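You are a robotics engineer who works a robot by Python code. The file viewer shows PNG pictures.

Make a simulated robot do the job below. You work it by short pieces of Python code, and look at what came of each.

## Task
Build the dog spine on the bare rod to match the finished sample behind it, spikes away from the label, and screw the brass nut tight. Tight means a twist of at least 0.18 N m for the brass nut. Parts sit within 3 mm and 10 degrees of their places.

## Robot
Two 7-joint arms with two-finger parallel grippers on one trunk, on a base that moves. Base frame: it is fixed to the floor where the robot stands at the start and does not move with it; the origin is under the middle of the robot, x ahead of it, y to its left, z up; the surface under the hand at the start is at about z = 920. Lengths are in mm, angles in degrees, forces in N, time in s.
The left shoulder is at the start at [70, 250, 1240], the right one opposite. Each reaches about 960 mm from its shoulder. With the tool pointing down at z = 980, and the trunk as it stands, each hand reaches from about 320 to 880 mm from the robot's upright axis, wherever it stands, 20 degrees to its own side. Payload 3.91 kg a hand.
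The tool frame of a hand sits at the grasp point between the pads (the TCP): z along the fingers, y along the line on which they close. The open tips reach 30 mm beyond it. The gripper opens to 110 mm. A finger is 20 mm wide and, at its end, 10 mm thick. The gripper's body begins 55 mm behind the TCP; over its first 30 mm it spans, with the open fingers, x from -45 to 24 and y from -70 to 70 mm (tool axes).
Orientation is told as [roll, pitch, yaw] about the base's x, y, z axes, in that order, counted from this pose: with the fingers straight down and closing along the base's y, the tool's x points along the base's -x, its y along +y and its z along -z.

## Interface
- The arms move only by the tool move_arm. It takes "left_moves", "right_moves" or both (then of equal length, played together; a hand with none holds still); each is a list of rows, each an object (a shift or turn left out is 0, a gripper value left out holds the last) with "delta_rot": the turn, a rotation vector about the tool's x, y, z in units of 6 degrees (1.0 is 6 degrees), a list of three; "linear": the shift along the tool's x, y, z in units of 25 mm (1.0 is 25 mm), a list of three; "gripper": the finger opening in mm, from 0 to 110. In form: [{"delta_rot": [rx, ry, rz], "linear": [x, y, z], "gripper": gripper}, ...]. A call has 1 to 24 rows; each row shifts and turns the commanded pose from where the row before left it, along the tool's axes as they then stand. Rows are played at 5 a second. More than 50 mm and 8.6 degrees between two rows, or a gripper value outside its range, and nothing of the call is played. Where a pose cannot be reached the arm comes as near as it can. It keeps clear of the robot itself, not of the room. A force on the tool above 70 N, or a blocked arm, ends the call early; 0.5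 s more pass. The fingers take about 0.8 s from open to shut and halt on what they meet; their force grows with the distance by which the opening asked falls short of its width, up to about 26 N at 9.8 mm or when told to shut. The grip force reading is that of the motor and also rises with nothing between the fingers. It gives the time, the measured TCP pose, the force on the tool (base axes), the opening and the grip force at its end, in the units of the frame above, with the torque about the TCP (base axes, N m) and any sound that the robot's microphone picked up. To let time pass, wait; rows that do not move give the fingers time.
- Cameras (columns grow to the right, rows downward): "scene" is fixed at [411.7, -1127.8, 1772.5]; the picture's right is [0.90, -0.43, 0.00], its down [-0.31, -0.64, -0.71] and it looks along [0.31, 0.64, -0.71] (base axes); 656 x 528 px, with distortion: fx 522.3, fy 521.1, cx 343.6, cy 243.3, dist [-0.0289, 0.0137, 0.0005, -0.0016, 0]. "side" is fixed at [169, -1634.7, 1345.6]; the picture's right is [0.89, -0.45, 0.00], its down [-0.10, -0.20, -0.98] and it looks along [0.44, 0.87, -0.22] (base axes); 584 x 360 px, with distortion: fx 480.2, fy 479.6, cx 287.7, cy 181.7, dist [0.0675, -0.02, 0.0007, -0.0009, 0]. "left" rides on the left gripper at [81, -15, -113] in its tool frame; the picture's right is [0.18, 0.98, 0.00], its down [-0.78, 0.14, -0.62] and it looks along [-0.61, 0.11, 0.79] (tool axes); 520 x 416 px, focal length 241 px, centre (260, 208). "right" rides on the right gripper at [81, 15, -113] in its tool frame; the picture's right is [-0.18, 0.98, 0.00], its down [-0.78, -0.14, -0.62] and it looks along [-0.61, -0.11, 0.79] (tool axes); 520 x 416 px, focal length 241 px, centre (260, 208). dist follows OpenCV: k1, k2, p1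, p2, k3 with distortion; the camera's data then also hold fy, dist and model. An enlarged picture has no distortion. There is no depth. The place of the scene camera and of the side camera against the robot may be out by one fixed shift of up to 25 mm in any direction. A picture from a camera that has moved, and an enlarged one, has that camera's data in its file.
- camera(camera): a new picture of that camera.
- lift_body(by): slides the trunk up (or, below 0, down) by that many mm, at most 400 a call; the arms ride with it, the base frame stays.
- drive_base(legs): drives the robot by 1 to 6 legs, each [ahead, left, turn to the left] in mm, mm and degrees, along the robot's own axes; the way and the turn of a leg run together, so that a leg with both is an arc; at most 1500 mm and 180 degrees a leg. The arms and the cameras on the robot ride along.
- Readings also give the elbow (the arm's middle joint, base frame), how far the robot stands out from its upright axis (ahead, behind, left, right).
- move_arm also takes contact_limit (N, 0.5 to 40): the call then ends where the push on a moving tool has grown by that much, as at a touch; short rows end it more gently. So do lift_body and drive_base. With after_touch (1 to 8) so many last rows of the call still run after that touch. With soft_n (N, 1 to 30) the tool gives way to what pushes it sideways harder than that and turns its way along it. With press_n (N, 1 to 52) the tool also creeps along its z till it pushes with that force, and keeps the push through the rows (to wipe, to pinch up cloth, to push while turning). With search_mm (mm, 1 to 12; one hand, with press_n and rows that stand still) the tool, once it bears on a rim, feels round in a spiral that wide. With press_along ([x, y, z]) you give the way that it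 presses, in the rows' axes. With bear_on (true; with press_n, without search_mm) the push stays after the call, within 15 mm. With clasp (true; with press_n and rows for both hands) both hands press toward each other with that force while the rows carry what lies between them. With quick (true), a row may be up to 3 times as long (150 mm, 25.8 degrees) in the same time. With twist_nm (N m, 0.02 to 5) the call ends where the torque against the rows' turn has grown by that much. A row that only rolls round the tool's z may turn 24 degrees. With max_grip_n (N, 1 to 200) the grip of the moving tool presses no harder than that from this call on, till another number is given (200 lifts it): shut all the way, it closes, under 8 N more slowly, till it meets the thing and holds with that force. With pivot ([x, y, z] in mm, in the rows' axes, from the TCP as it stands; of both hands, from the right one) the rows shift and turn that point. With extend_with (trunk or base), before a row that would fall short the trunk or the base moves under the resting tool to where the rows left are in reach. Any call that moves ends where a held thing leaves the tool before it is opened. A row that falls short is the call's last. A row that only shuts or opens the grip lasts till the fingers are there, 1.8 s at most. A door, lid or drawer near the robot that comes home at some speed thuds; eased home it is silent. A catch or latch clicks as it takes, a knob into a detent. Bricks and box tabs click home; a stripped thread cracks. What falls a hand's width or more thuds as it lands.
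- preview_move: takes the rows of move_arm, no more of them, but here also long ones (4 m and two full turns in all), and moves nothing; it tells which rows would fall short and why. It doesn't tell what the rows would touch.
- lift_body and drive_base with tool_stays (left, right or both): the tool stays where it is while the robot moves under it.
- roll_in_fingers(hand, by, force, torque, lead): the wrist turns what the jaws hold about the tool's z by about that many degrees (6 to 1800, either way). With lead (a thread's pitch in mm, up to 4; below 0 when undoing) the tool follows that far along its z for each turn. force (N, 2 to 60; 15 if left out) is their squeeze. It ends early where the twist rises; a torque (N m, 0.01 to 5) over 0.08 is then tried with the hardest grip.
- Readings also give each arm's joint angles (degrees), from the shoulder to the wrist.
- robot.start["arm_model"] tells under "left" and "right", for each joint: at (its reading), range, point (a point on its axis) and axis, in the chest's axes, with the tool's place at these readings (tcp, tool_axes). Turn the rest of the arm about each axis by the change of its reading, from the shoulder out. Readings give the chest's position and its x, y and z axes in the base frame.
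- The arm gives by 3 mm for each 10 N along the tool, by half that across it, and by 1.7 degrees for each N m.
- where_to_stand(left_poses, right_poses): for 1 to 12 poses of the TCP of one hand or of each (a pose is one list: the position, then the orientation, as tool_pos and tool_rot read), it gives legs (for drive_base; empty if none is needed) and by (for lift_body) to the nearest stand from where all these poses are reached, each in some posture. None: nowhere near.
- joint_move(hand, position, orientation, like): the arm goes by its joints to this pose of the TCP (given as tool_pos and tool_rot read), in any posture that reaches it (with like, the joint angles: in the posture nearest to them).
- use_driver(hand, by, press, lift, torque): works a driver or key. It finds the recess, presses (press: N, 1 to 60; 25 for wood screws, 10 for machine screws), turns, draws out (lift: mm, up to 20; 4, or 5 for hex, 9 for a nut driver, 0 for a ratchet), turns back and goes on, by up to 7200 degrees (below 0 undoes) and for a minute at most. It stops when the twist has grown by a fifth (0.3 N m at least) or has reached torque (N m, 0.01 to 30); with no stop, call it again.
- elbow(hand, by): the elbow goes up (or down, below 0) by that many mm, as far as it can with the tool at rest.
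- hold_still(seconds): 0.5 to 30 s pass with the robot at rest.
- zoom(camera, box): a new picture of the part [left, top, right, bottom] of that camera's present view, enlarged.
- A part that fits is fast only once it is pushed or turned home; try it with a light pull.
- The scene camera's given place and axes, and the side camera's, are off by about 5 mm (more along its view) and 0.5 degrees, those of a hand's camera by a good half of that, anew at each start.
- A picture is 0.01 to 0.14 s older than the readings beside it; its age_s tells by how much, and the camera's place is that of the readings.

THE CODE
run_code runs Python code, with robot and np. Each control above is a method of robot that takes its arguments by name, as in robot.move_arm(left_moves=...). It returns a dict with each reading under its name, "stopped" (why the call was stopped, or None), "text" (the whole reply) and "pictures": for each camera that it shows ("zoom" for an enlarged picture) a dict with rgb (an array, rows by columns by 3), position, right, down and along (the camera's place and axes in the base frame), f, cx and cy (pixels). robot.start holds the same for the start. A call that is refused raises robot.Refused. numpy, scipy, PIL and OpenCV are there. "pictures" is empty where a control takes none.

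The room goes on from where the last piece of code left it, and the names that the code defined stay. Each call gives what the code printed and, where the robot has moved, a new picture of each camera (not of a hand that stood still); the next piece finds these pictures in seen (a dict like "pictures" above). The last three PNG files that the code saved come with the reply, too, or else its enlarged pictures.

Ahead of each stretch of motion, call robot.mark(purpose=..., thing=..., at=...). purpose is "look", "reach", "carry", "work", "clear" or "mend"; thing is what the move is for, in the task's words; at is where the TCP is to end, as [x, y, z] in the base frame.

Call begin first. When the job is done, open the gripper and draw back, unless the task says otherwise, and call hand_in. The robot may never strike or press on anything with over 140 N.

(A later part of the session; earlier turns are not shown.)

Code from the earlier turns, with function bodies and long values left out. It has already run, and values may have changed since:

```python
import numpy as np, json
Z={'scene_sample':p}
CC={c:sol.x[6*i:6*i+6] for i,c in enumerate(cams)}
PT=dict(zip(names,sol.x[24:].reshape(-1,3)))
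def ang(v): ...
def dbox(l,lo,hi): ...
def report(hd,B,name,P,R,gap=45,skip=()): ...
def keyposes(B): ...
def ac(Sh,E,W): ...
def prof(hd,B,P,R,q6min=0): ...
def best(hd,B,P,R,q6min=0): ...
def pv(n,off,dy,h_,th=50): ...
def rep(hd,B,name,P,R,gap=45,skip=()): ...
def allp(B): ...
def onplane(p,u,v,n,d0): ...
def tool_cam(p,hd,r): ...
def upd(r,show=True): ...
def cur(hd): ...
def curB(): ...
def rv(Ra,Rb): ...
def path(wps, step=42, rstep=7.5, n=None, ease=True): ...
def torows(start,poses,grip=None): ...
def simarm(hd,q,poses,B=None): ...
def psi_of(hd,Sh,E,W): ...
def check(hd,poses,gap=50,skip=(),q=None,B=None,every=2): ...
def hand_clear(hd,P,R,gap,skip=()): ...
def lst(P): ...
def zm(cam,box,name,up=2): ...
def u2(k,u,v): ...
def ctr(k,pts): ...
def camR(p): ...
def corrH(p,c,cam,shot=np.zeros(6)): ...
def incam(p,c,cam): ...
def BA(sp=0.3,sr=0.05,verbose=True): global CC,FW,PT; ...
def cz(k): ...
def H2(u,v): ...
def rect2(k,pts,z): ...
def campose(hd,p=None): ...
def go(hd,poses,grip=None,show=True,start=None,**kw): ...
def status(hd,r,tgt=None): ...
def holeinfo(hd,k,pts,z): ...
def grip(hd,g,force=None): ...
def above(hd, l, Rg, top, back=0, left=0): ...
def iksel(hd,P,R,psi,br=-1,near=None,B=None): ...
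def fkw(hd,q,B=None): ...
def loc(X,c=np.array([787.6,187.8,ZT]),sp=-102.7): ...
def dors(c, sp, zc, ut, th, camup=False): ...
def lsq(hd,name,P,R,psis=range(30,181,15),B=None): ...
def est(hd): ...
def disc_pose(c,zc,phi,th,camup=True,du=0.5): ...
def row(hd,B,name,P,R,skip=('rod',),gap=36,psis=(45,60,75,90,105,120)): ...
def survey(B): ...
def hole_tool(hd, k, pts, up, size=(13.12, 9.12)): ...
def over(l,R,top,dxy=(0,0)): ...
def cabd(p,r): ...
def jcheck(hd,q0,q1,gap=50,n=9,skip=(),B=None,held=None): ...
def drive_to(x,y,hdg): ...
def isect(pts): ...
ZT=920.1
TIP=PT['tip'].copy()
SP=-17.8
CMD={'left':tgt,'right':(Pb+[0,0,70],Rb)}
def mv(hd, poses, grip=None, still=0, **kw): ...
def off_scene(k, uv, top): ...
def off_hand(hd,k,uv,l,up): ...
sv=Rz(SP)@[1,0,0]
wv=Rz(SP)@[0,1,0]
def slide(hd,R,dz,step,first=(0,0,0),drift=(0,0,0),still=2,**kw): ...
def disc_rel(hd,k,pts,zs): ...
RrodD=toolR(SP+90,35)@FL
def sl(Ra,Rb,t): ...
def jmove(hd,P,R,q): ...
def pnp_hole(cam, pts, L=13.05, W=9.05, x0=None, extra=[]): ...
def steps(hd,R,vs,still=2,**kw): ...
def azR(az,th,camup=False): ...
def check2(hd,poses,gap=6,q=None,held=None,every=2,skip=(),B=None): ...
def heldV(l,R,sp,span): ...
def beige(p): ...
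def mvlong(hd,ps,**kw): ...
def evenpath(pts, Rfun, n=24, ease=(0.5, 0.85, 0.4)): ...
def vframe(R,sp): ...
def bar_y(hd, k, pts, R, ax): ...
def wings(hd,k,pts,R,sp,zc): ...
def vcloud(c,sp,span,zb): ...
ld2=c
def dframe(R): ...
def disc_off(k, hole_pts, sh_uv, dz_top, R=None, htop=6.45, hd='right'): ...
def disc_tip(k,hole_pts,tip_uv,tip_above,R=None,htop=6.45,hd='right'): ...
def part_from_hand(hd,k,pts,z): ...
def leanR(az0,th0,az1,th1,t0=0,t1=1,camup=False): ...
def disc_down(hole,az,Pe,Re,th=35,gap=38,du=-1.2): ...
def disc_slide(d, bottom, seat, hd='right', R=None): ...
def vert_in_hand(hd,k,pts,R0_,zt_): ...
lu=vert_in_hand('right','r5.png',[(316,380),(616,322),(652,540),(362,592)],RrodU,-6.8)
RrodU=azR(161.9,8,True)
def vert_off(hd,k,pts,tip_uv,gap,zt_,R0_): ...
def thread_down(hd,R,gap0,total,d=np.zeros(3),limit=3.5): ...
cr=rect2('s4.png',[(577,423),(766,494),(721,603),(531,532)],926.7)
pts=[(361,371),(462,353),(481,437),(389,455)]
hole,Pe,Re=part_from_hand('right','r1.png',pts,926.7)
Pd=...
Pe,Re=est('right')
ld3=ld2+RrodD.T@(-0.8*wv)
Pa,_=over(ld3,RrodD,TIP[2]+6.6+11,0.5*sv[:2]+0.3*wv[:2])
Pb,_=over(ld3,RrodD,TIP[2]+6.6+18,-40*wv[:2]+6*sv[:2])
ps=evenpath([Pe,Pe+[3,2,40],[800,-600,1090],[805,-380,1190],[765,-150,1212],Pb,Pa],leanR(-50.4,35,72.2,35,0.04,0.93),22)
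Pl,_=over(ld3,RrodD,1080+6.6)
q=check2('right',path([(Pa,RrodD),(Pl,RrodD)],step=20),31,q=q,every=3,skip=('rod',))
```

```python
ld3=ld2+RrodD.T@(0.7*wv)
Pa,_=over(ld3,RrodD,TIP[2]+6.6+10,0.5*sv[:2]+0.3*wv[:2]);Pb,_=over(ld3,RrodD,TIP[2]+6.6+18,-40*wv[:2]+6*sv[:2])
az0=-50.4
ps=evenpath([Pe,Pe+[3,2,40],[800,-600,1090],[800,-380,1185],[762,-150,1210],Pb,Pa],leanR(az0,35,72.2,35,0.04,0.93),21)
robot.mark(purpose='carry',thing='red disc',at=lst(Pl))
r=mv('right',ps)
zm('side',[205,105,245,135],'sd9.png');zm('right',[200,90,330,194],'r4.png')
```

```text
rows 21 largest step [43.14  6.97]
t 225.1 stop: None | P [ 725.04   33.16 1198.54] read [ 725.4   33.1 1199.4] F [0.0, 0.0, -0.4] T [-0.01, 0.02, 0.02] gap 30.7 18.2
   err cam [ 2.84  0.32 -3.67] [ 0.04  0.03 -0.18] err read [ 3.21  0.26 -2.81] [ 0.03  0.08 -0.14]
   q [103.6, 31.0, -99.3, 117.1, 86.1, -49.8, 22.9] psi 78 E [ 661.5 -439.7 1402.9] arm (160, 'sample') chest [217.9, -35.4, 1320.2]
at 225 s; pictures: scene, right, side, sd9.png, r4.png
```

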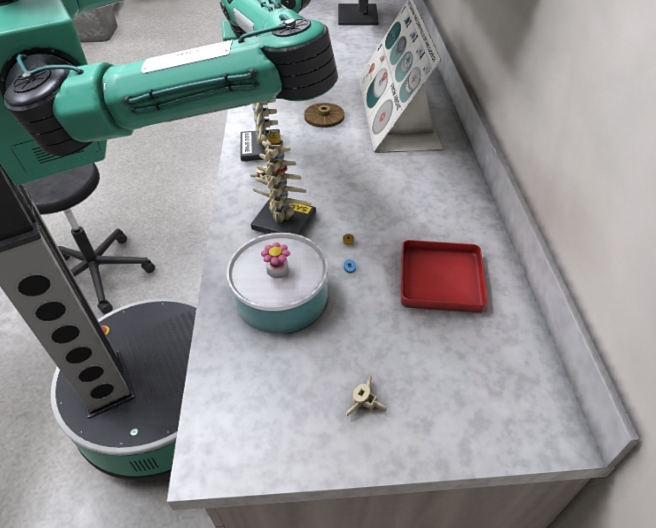

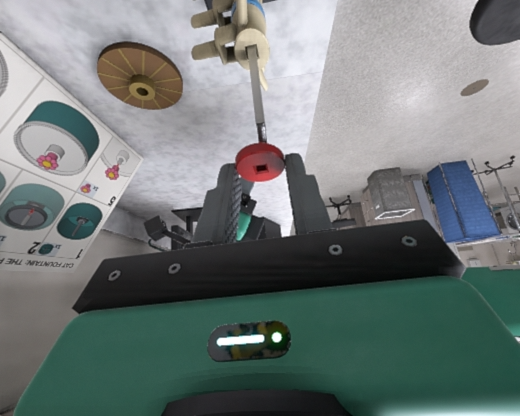

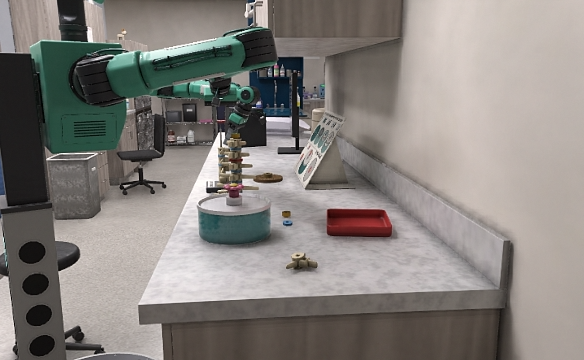

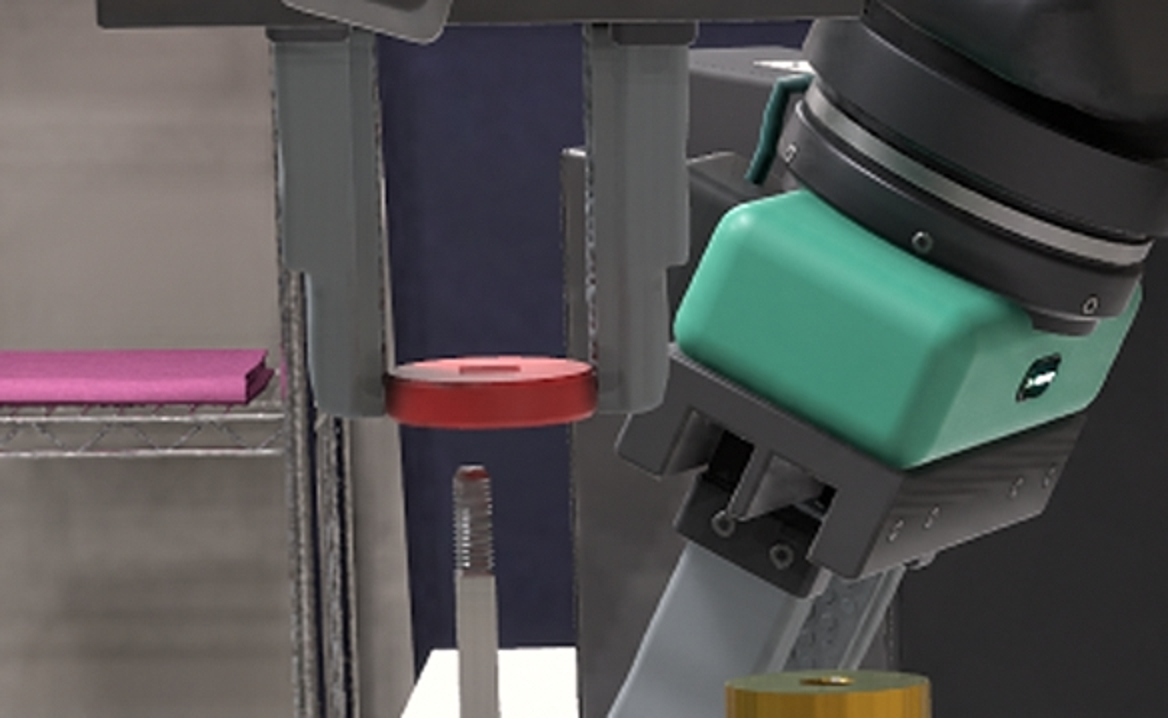

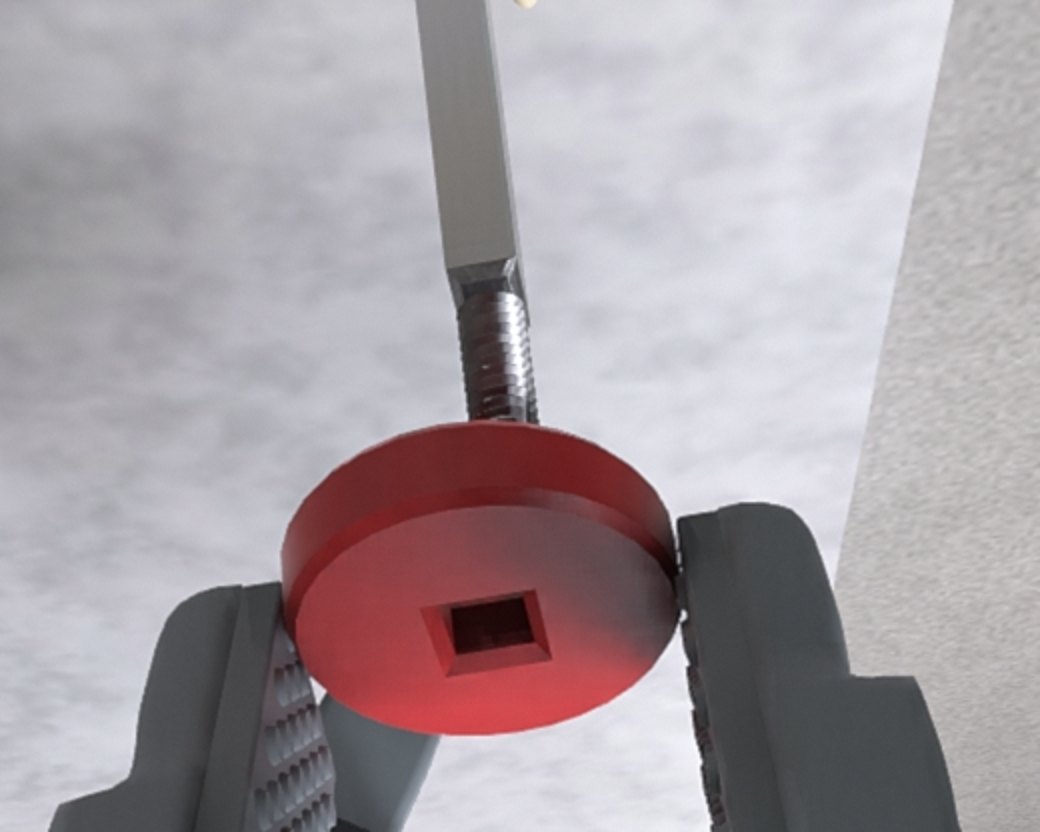

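```python
o=disc_off('r4.png',[(420,608),(537,590),(552,660),(445,677)],[(447,269),(516,257)],14.7,htop=6.55)
d=-3.35*sv+(0.15-o[1])*wv;print(d)
vs=[d*0.6+[0,0,-2.5],d*0.4+[0,0,-2.5],[0,0,-1.7]]
r=steps('right',RrodD,vs,still=0)
zm('side',[205,105,245,135],'sd9.png');zm('right',[200,90,330,194],'r4.png')
```

```text
hole [  0.02  11.82 -23.76] size 9.28 12.97 yaw 179.5 89.0 shoulder [ -3.36   5.92 -54.56] width 5.81
hole-rod (sv,wv) [3.38 0.9 ]
[-3.42  0.31 -0.  ]
t 226.0 stop: None | P [ 724.14   34.76 1191.93] read [ 722.8   35.3 1193.1] F [0.5, -0.2, -0.1] T [0.0, 0.02, -0.02] gap 30.7 17.9
   q [103.0, 30.8, -99.7, 117.4, 84.8, -49.5, 23.9] psi 78 E [ 665.1 -437.2 1399.7] arm (155, 'sample') chest [218.0, -35.3, 1320.2]
at 226 s; pictures: scene, right, side, sd9.png, r4.png
```

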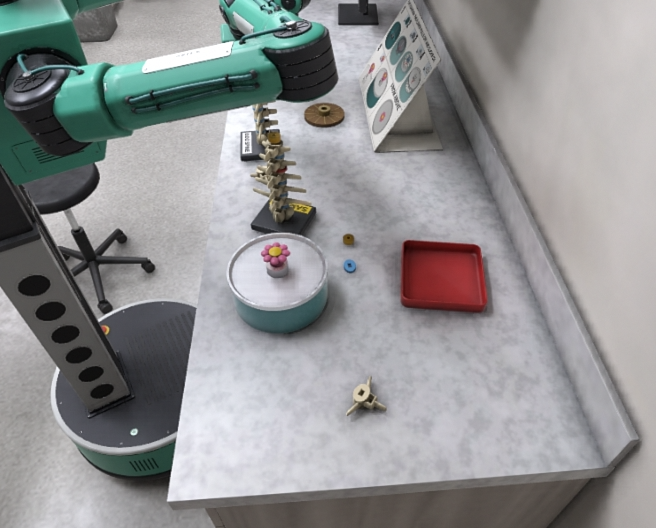

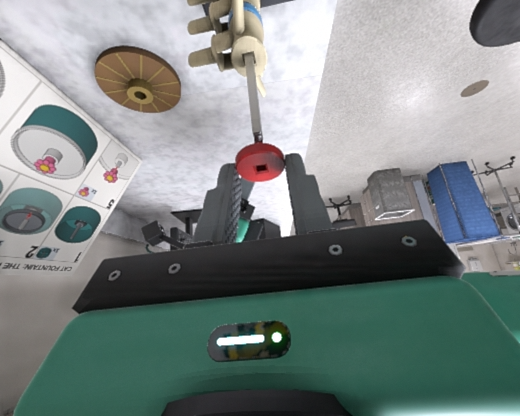

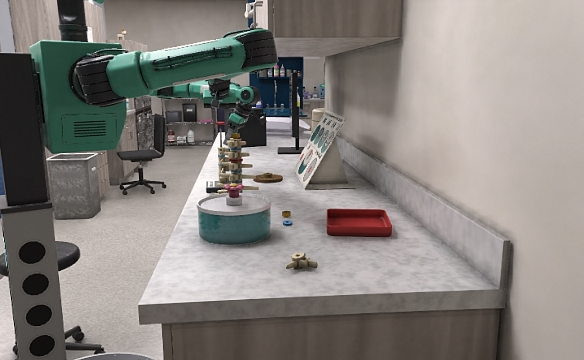

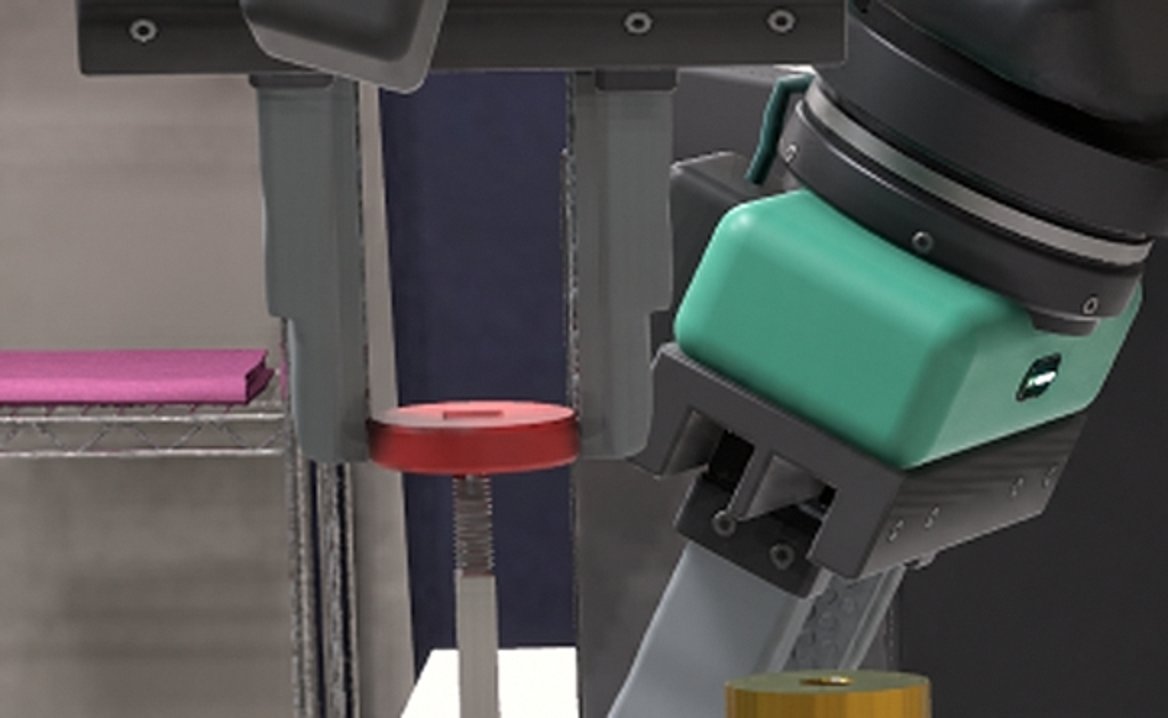

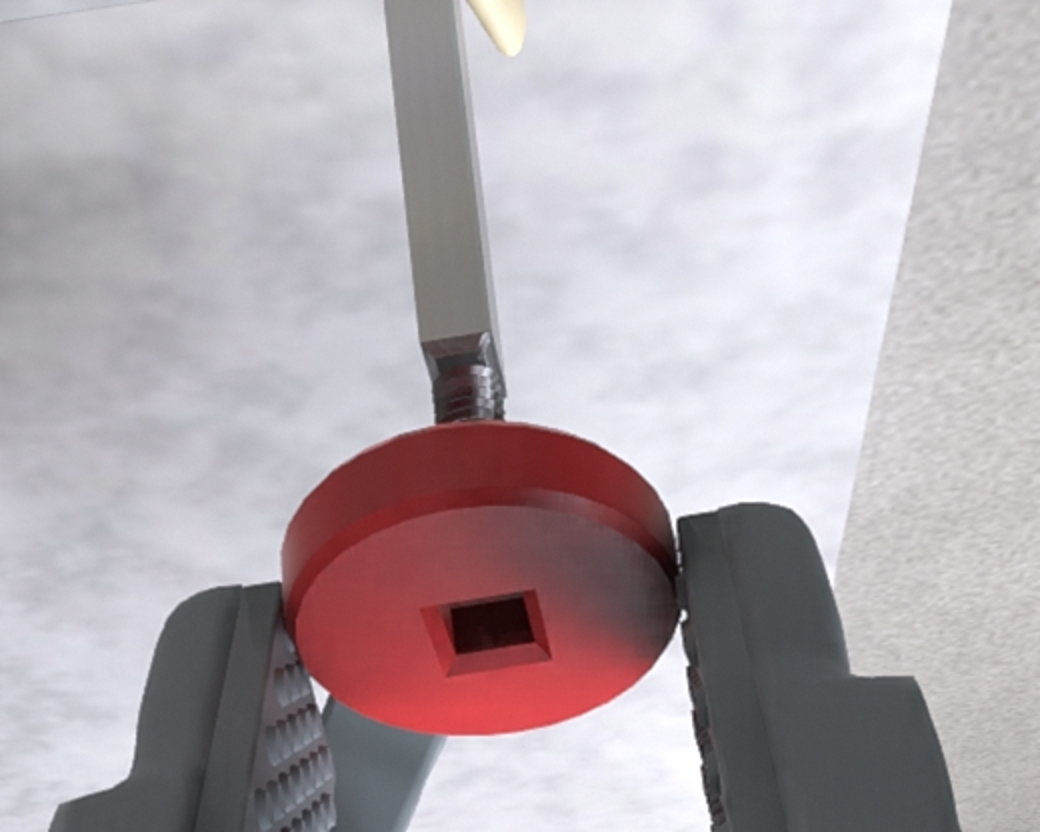

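```python
o=disc_off('r4.png',[(420,608),(537,590),(552,660),(445,677)],[(420,343),(490,331)],7.85,htop=6.55)
d=-0.55*sv+(0.15-o[1])*wv;print(d)
if abs(o[1])<1.3:
    r=thread_down('right',RrodD,1.2,TIP[2]+1.2-1080,d,limit=3.2)
    zm('side',[205,125,245,155],'sd9.png');zm('right',[200,100,330,204],'r4.png')
```

```text
hole [  0.02  11.82 -23.76] size 9.28 12.97 yaw 179.5 89.0 shoulder [ -0.51   5.54 -47.71] width 5.83
hole-rod (sv,wv) [0.53 1.29]
[-0.87 -0.91 -0.  ]
[ 1.   2.3  4.3  8.3 12.3 14.6 15.8 16.9 18.  19.5 22.5 32.1 41.7 51.3 60.9 70.5 75.5 78.5 80.3 81.5 82.5 83.5 84.5 85.5]
t 232.2 stop: stopped in row 24 (right hand): the force on the tool changed by as much as was asked; the commanded pose now lies on the row's line, as far along as the tool got | P [ 722.31   33.55 1109.69] read [ 720.9   33.7 1109. ] F [0.8, 0.8, 0.3] T [0.03, 0.03, 0.02] gap 30.7 17.7
   q [94.6, 30.3, -103.8, 117.3, 72.4, -45.7, 27.3] psi 79 E [ 672.3 -434.7 1347.9] arm (87, 'sample') chest [218.0, -35.1, 1320.2]
    stopped in row 24 (right hand): the force on the tool changed by as much as was asked; the commanded pose now lies on the row's line, as far along as the tool got
at 232 s; pictures: scene, right, side, sd9.png, r4.png
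```

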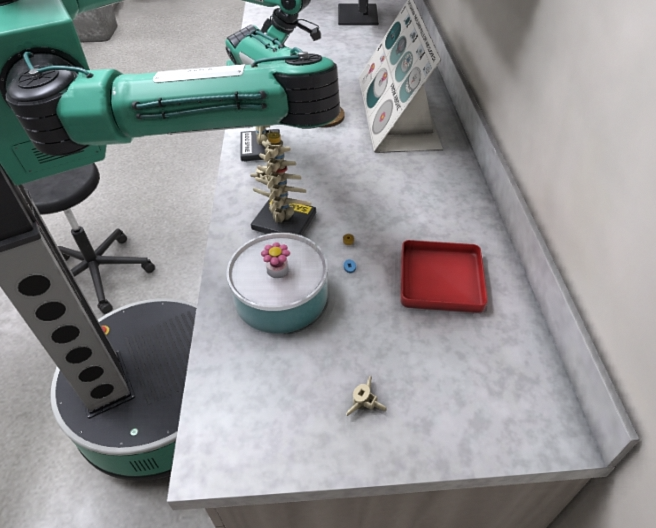

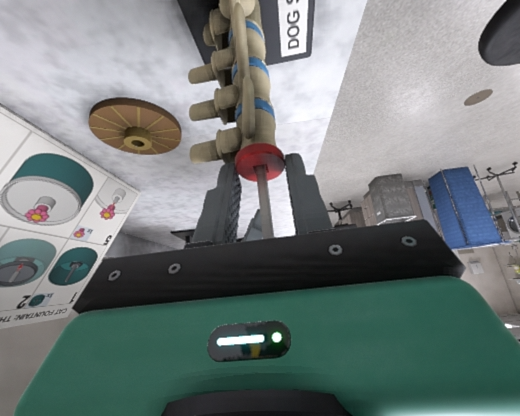

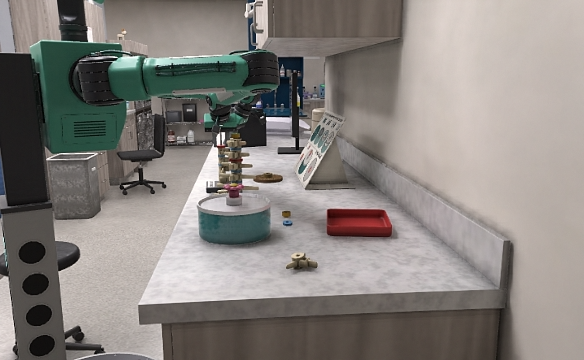

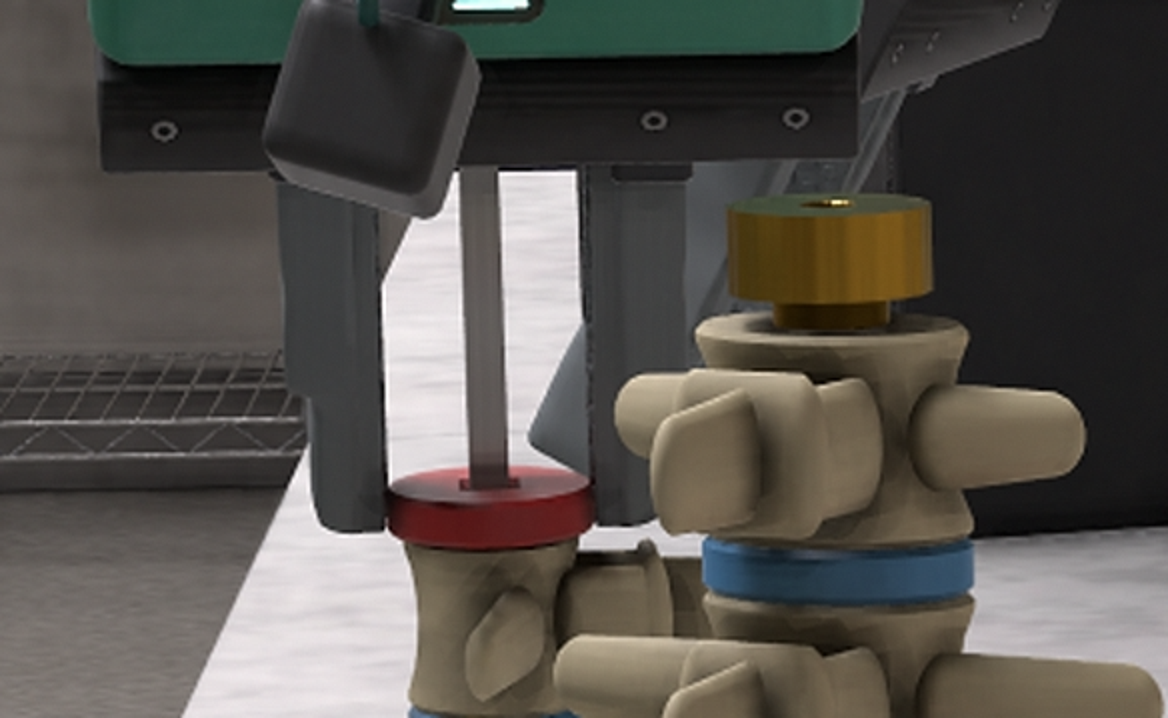

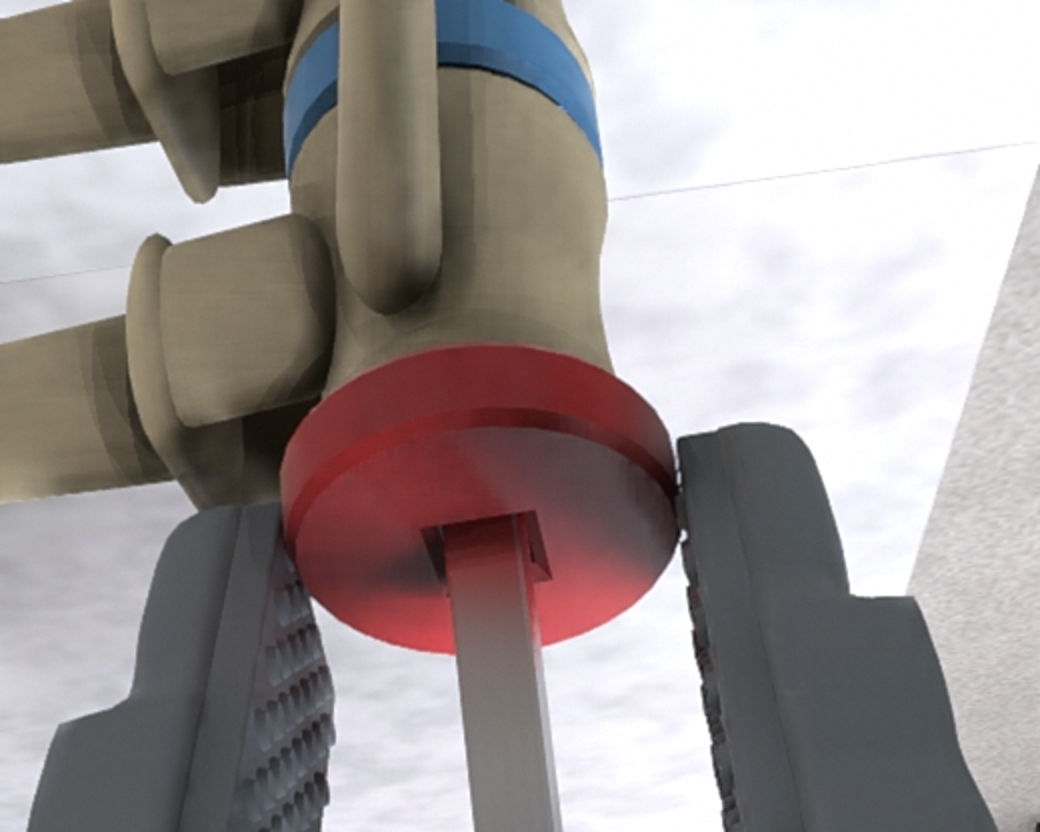

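```python
zm('scene',[335,370,400,422],'s6.png')
for cu in (True,False):
    for th in (0,8,18):
        Pg,Rg=dors(PT['v2'],-56.5,ZT+5,37.8,th,cu);row('right',curB(),f'v86 cu{cu} th{th}',Pg,Rg,gap=22,skip=('rod','v86'))
```

```text
v86 cuTrue th0 (125, 'flower')    151v 151v 151v 151v 151v 145f [-53  83  32  76  91 -68  43]
   v86 cuTrue th8 (147, 'flower')    154v 154v 154v 154v 153v 146v [-22  84   2  68  98 -75  36]
   v86 cuTrue th18 (176, 'flower')       - 153v 153v 153v 151v 143v [ 24  82 -45  56 105 -85  29]
   v86 cuFalse th0 (161, 'flower')    151v 151v 151v 151v 151v 145f [ -53   83   32   76   91  -68 -137]
   v86 cuFalse th8 (174, 'flower')    154v 154v 154v 154v 153v 146v [ -22   84    2   68   98  -75 -144]
   v86 cuFalse th18 (190, 'flower')       - 153v 153v 153v 151v 143v [  24   82  -45   56  105  -85 -151]
at 232 s; pictures: s6.png
```

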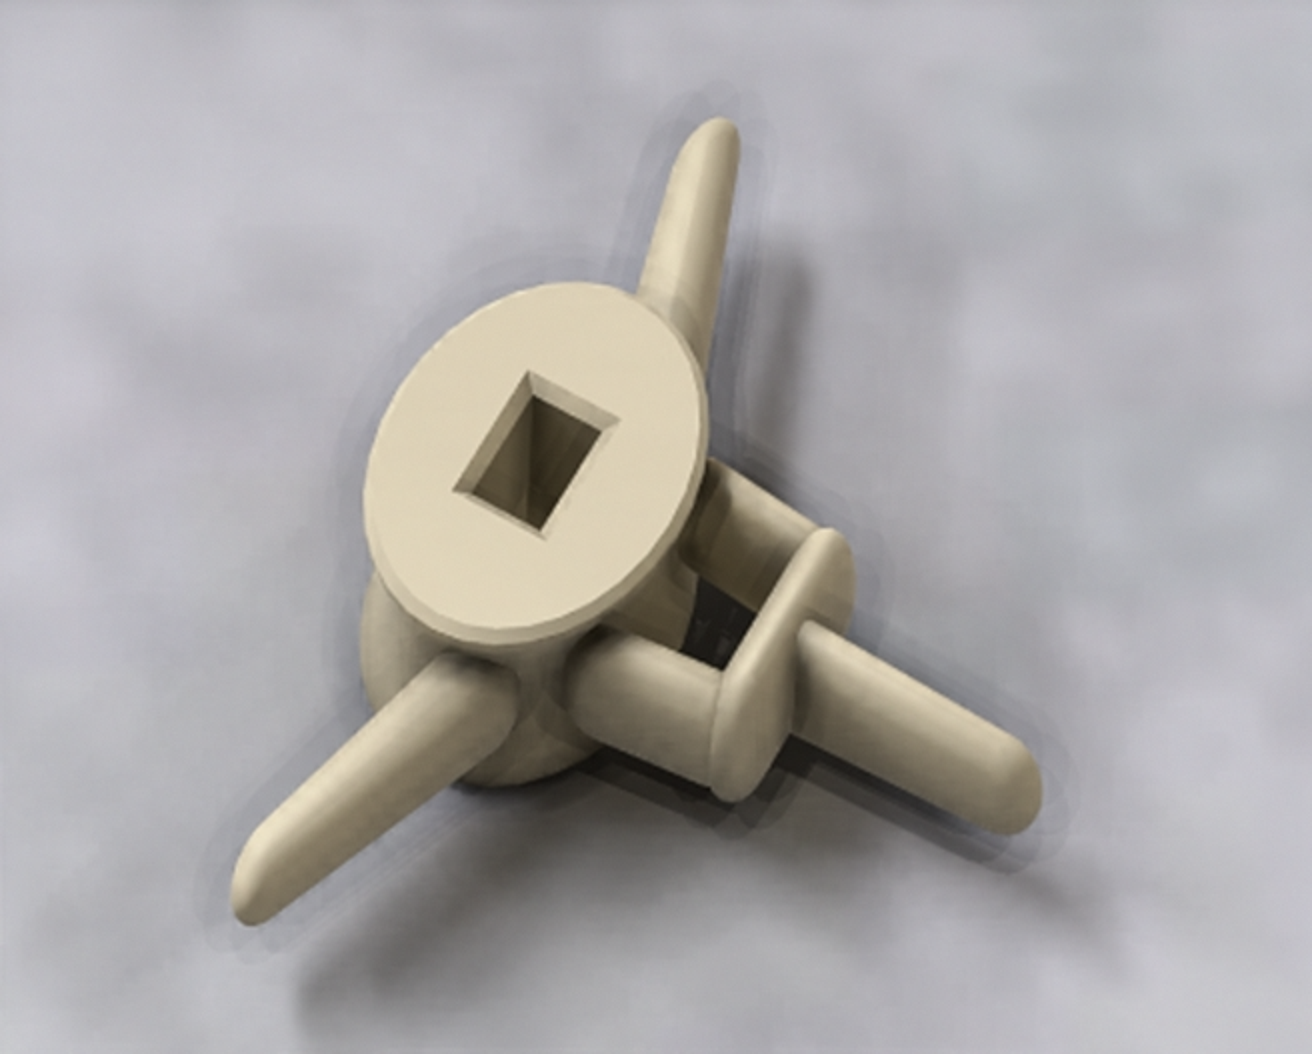

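```python
c5=rect2('s6.png',[(529,371),(622,420),(545,541),(451,490)],946.7)
Pe,Re=est('right');CMD['right']=(Pe,Re)
Pg,Rg=dors(c5,-56.3,ZT+5,37.8,8,True);Pp=Pg-Rg[:,2]*48
ps=evenpath([Pe,Pe-34*wv+[0,0,20],[760,-120,1180],[775,-300,1190],[735,-560,1150],[680,-750,1060],Pp],lambda t:sl(Re,Rg,np.clip((t-0.045)/0.955,0,1)),23)
q=check2('right',ps+[(Pg,Rg)],36,every=2)
print('carry')
Pa,_=over(lu,RrodU,TIP[2]+26.6+11);Pb=Pa+6*sv-34*wv+[0,0,2]
ps2=evenpath([Pg,Pg+[0,0,45],[720,-660,1090],[805,-420,1140],[810,-270,1155],[772,-110,1190],Pb,Pa],leanR(123.7,8,161.9,8,0.05,0.95,True),23)
q=check2('right',ps2,q=q,held=heldV(lu,RrodU,SP,86),every=2,skip=('v86',))
```

```text
s6.png c [ 626.42 -747.92  946.7 ] a 9.11 -56.3 b 13.12 -147.2
rows 23 largest step [42.49  6.36]
0 [ 714.   17. 1120.] hand (15, 'stack') arm (91, 'sample') cab 128 F psi 80 [  95   33 -104  120   74  -46   26] err 0.0 
2 [ 731.  -54. 1159.] hand (62, 'rod') arm (115, 'sample') cab 127 W psi 81 [ 100   44 -103  122   83  -49   25] err 0.0 
4 [ 761. -129. 1181.] hand (63, 'sample') arm (134, 'sample') cab 75 W psi 82 [ 103   53 -102  120   91  -54   24] err 0.0 
6 [ 771. -213. 1188.] hand (78, 'sample') arm (147, 'sample') cab 63 W psi 84 [ 105   62 -103  120   96  -60   25] err 0.0 
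8 [ 775. -298. 1190.] hand (71, 'sample') arm (173, 'sample') cab 98 W psi 87 [ 107   71 -104  117   99  -66   26] err 0.0 
10 [ 769. -383. 1185.] hand (91, 'sample') arm (209, 'sample') cab 159 W psi 89 [ 108   79 -104  114  100  -72   27] err 0.0 
12 [ 755. -465. 1171.] hand (146, 'flower') arm (242, 'flower') cab 229 W psi 91 [ 109   86 -105  110   99  -77   29] err 0.0 
14 [ 738. -547. 1153.] hand (132, 'flower') arm (242, 'flower') cab 301 W psi 92 [ 108   91 -106  103   98  -82   30] err 0.0 
16 [ 720. -626. 1130.] hand (132, 'flower') arm (249, 'flower') cab 375 W psi 91 [ 107   94 -107   95   97  -85   31] err 0.0 
18 [ 699. -701. 1095.] hand (124, 'v86') arm (259, 'flower') cab 451 W psi 87 [ 105   95 -109   85   97  -85   32] err 0.0 
20 [ 673. -763. 1045.] hand (73, 'v86') arm (242, 'v86') cab 525 C psi 80 [ 101   94 -114   74   99  -81   33] err 0.0 
22 [ 653. -788. 1002.] hand (38, 'v86') arm (202, 'v86') cab 551 F psi 72 [  98   92 -119   69  103  -77   35] err 0.0 
23 [ 650. -783.  955.] hand (17, 'v86') arm (154, 'v86') cab 552 E psi 63 [  93   89 -124   67  108  -69   34] err 0.0 
carry
rows 23 largest step [43.47  1.95]
0 [ 650. -783.  977.] hand (159, 'flower') arm (227, 'flower') cab 552 F psi 68 [  96   91 -122   69  105  -72   35] err 0.0 part 157 flower
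2 [ 670. -750. 1047.] hand (172, 'flower') arm (251, 'flower') cab 505 C psi 80 [ 101   93 -114   76   98  -84   40] err 0.0 part 132 flower
4 [ 710. -681. 1082.] hand (136, 'flower') arm (244, 'flower') cab 423 C psi 84 [ 104   90 -112   84   97  -88   48] err 0.0 part 96 flower
6 [ 746. -606. 1107.] hand (120, 'flower') arm (235, 'flower') cab 335 W psi 85 [ 105   84 -110   89   98  -89   55] err 0.0 part 85 flower
8 [ 780. -528. 1124.] hand (124, 'flower') arm (234, 'flower') cab 249 W psi 84 [ 105   77 -110   92  100  -89   61] err 0.0 part 98 flower
10 [ 802. -445. 1137.] hand (144, 'flower') arm (233, 'sample') cab 167 W psi 83 [ 105   69 -109   95  102  -88   67] err 0.0 part 120 sample
12 [ 808. -359. 1146.] hand (112, 'sample') arm (194, 'sample') cab 96 W psi 82 [ 105   61 -108   98  104  -86   74] err 0.0 part 65 sample
14 [ 810. -272. 1155.] hand (89, 'sample') arm (172, 'sample') cab 51 W psi 80 [ 104   52 -106  100  106  -85   80] err 0.0 part 53 sample
16 [ 794. -189. 1172.] hand (105, 'sample') arm (170, 'sample') cab 32 W psi 79 [ 105   44 -105  101  108  -84   86] err 0.0 part 71 sample
18 [ 772. -107. 1191.] hand (134, 'stack') arm (183, 'sample') cab 26 W psi 78 [ 106   35 -102  101  110  -84   91] err 0.0 part 96 rod
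20 [ 760.  -23. 1207.] hand (55, 'rod') arm (196, 'sample') cab 30 F psi 77 [ 106   23 -100   96  112  -84   94] err 0.0 part 25 rod
22 [ 764.   31. 1206.] hand (31, 'rod') arm (184, 'sample') cab 41 F psi 76 [ 105   16 -100   90  113  -84   95] err 0.0 part 2 rod
at 232 s; pictures: none, as the robot has not moved
```

```python
robot.mark(purpose='clear',thing='red disc',at=lst(ps[1][0]))
r=grip('right',41)
robot.mark(purpose='reach',thing='fourth vertebra',at=lst(Pg))
r=mv('right',ps,grip=[41]*3+[30]*(len(ps)-3))
zm('right',[190,55,330,167],'r1.png')
zm('side',[205,125,245,155],'sd9.png')
```

```text
t 232.7 stop: None | P [ 722.28   33.14 1109.82] read [ 720.8   33.3 1109.2] F [1.0, 0.2, -0.6] T [-0.01, -0.01, 0.01] gap 40.7 0.1
   q [94.6, 30.3, -103.8, 117.2, 72.6, -45.7, 27.2] psi 79 E [ 672.3 -434.7 1347.9] arm (87, 'sample') chest [218.0, -35.4, 1320.2]
t 238.4 stop: None | P [ 652.7  -790.05 1001.94] read [ 652.7 -788.5 1002.3] F [0.4, 0.5, 0.6] T [0.03, 0.0, 0.03] gap 29.5 0.0
   err cam [-0.71 -1.65 -0.4 ] [-0.06 -0.13  0.1 ] err read [-0.71 -0.1  -0.04] [-0.08 -0.06  0.2 ]
   q [86.5, 92.5, -107.2, 70.1, 102.4, -76.7, 35.9] psi 71 E [ 340.1 -677.3 1317. ] arm (202, 'v86') chest [216.3, -37.0, 1319.5]
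at 238 s; pictures: scene, right, side, r1.png, sd9.png
```

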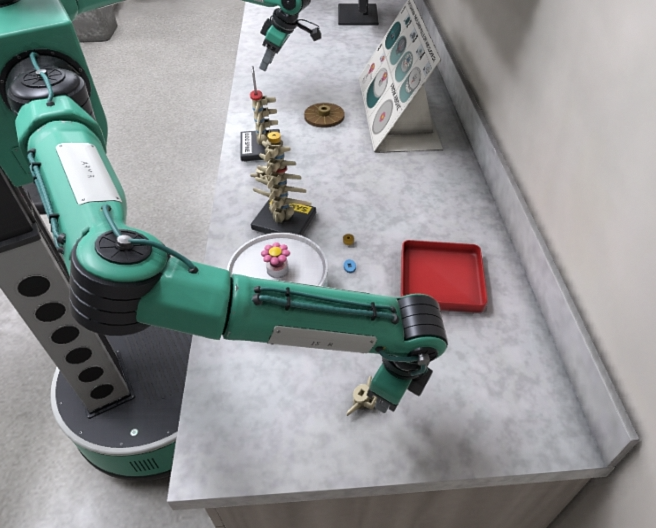

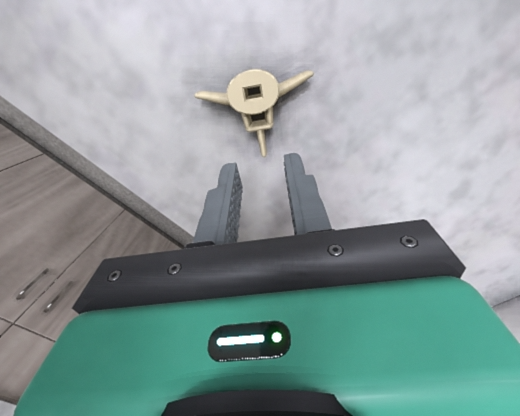

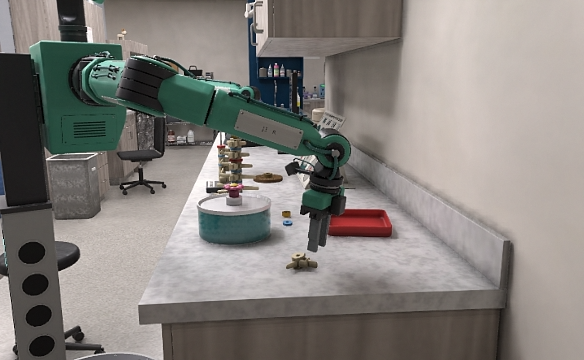

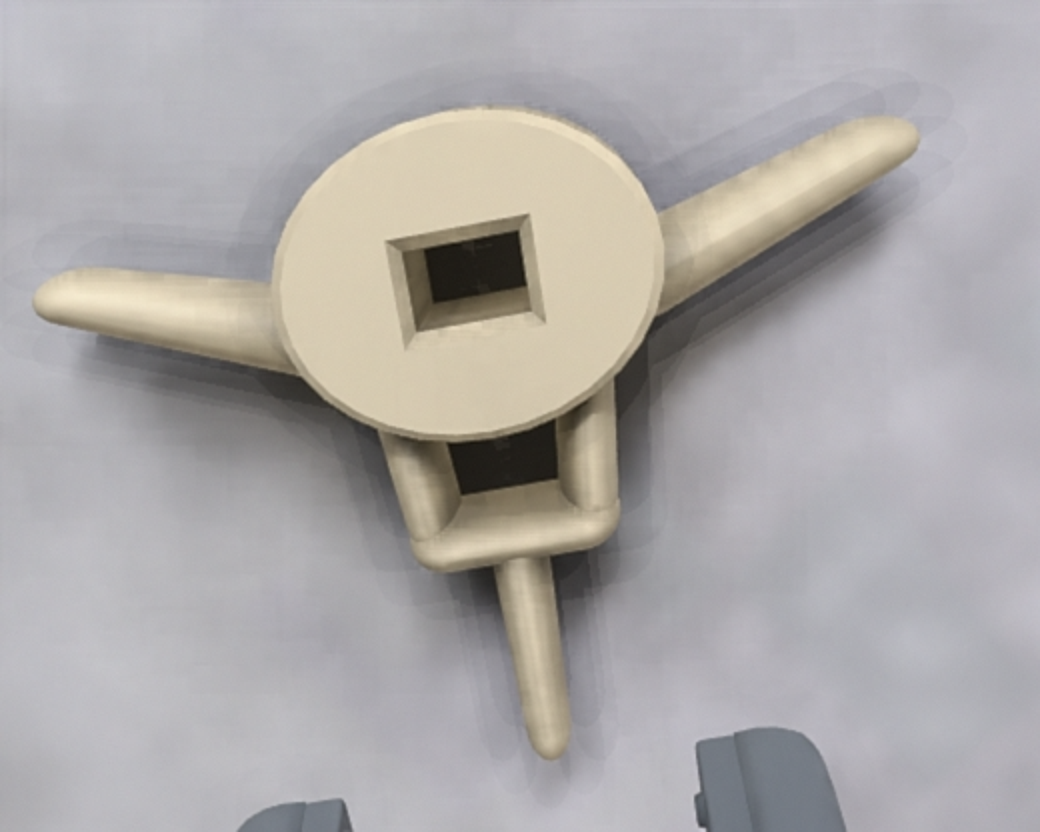

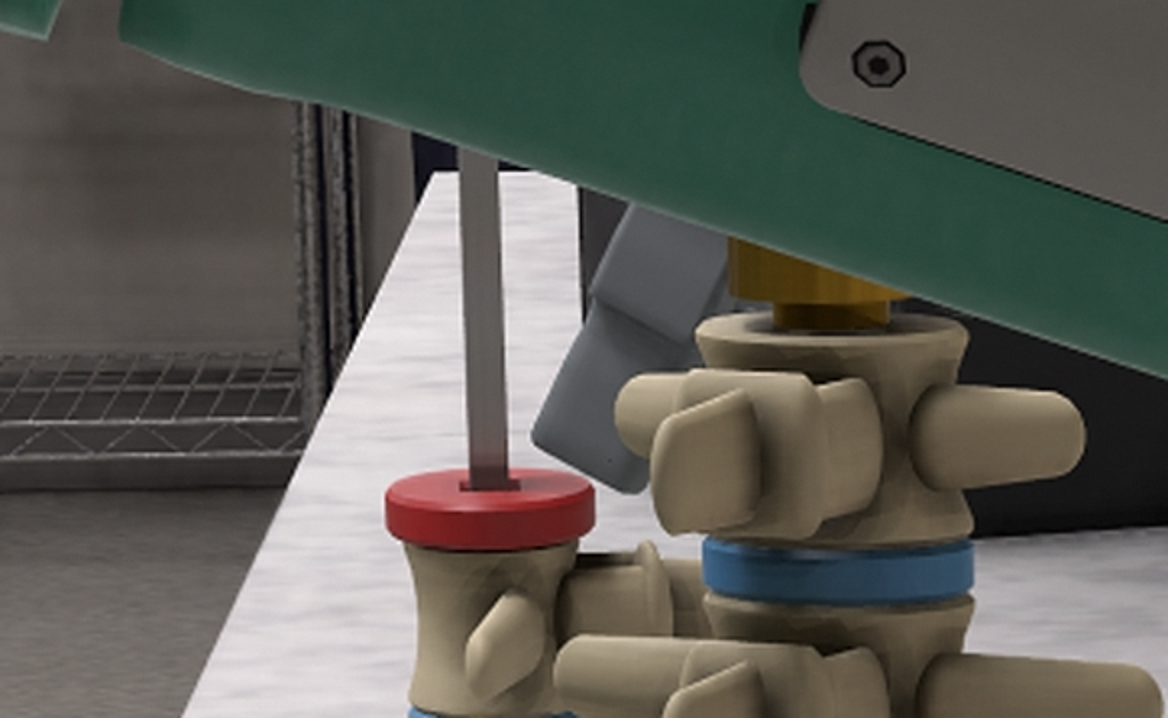

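```python
pts=[(386,241),(529,214),(546,323),(405,350)]
hole,Pe,Re=part_from_hand('right','r1.png',pts,946.7)
cam=incam(Z['r1.png'],CC['R'],'R');up_=Re.T@[0,0,1]
tipS=Pe+Re@onplane(cam,*H2(552,759),up_,933.5-Pe[2]);spm=ang(tipS-hole);print(spm,np.linalg.norm((tipS-hole)[:2]))
CMD['right']=(Pe,Re)
Pg,Rg=dors(hole,spm,ZT+5.3,37.8,8,True)
if abs(spm+56.5)<2 and np.linalg.norm(hole[:2]-c5[:2])<2.5:
    ps=[(Pe+(Pg-Pe)*np.array([a_,a_,b_]),sl(Re,Rg,a_)) for a_,b_ in ((0.35,0.3),(0.7,0.6),(0.92,0.85),(1,1))]
    r=mv('right',ps,grip=[26,22,20,20],contact_limit=5)
    zm('right',[170,60,350,204],'r4.png')
    if not r['stopped']:
        r=grip('right',0,25);zm('right',[209,84,296,154],'r5.png')
```

```text
hole [ 625.6  -746.65  946.7 ] size 13.04 9.03 dirs 33.8 -56.6
-56.65156181785186 49.35595429113478
t 240.7 stop: None | P [ 651.53 -782.12  954.17] read [ 651.2 -781.5  954.7] F [-0.2, 0.2, 1.0] T [-0.06, -0.04, 0.01] gap 19.6 0.0
   err cam [ 2.86 -0.41 -0.94] [ 0.15  0.24 -0.06] err read [ 2.53  0.21 -0.41] [-0.03  0.22 -0.02]
   q [81.4, 90.0, -110.5, 68.9, 106.5, -69.5, 35.6] psi 65 E [ 353.8 -677.6 1309.6] arm (154, 'v86') chest [216.4, -37.0, 1319.5]
t 241.3 stop: None | P [ 649.95 -780.67  955.19] read [ 650.3 -781.1  954.8] F [-0.1, -0.5, 1.1] T [0.0, 0.03, 0.0] gap 4.2 26.0
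   q [81.4, 90.3, -110.4, 69.3, 106.3, -69.1, 35.8] psi 65 E [ 352.8 -679.  1310.3] arm (154, 'v86') chest [216.2, -37.0, 1319.5]
at 241 s; pictures: scene, right, side, r4.png, r5.png
```

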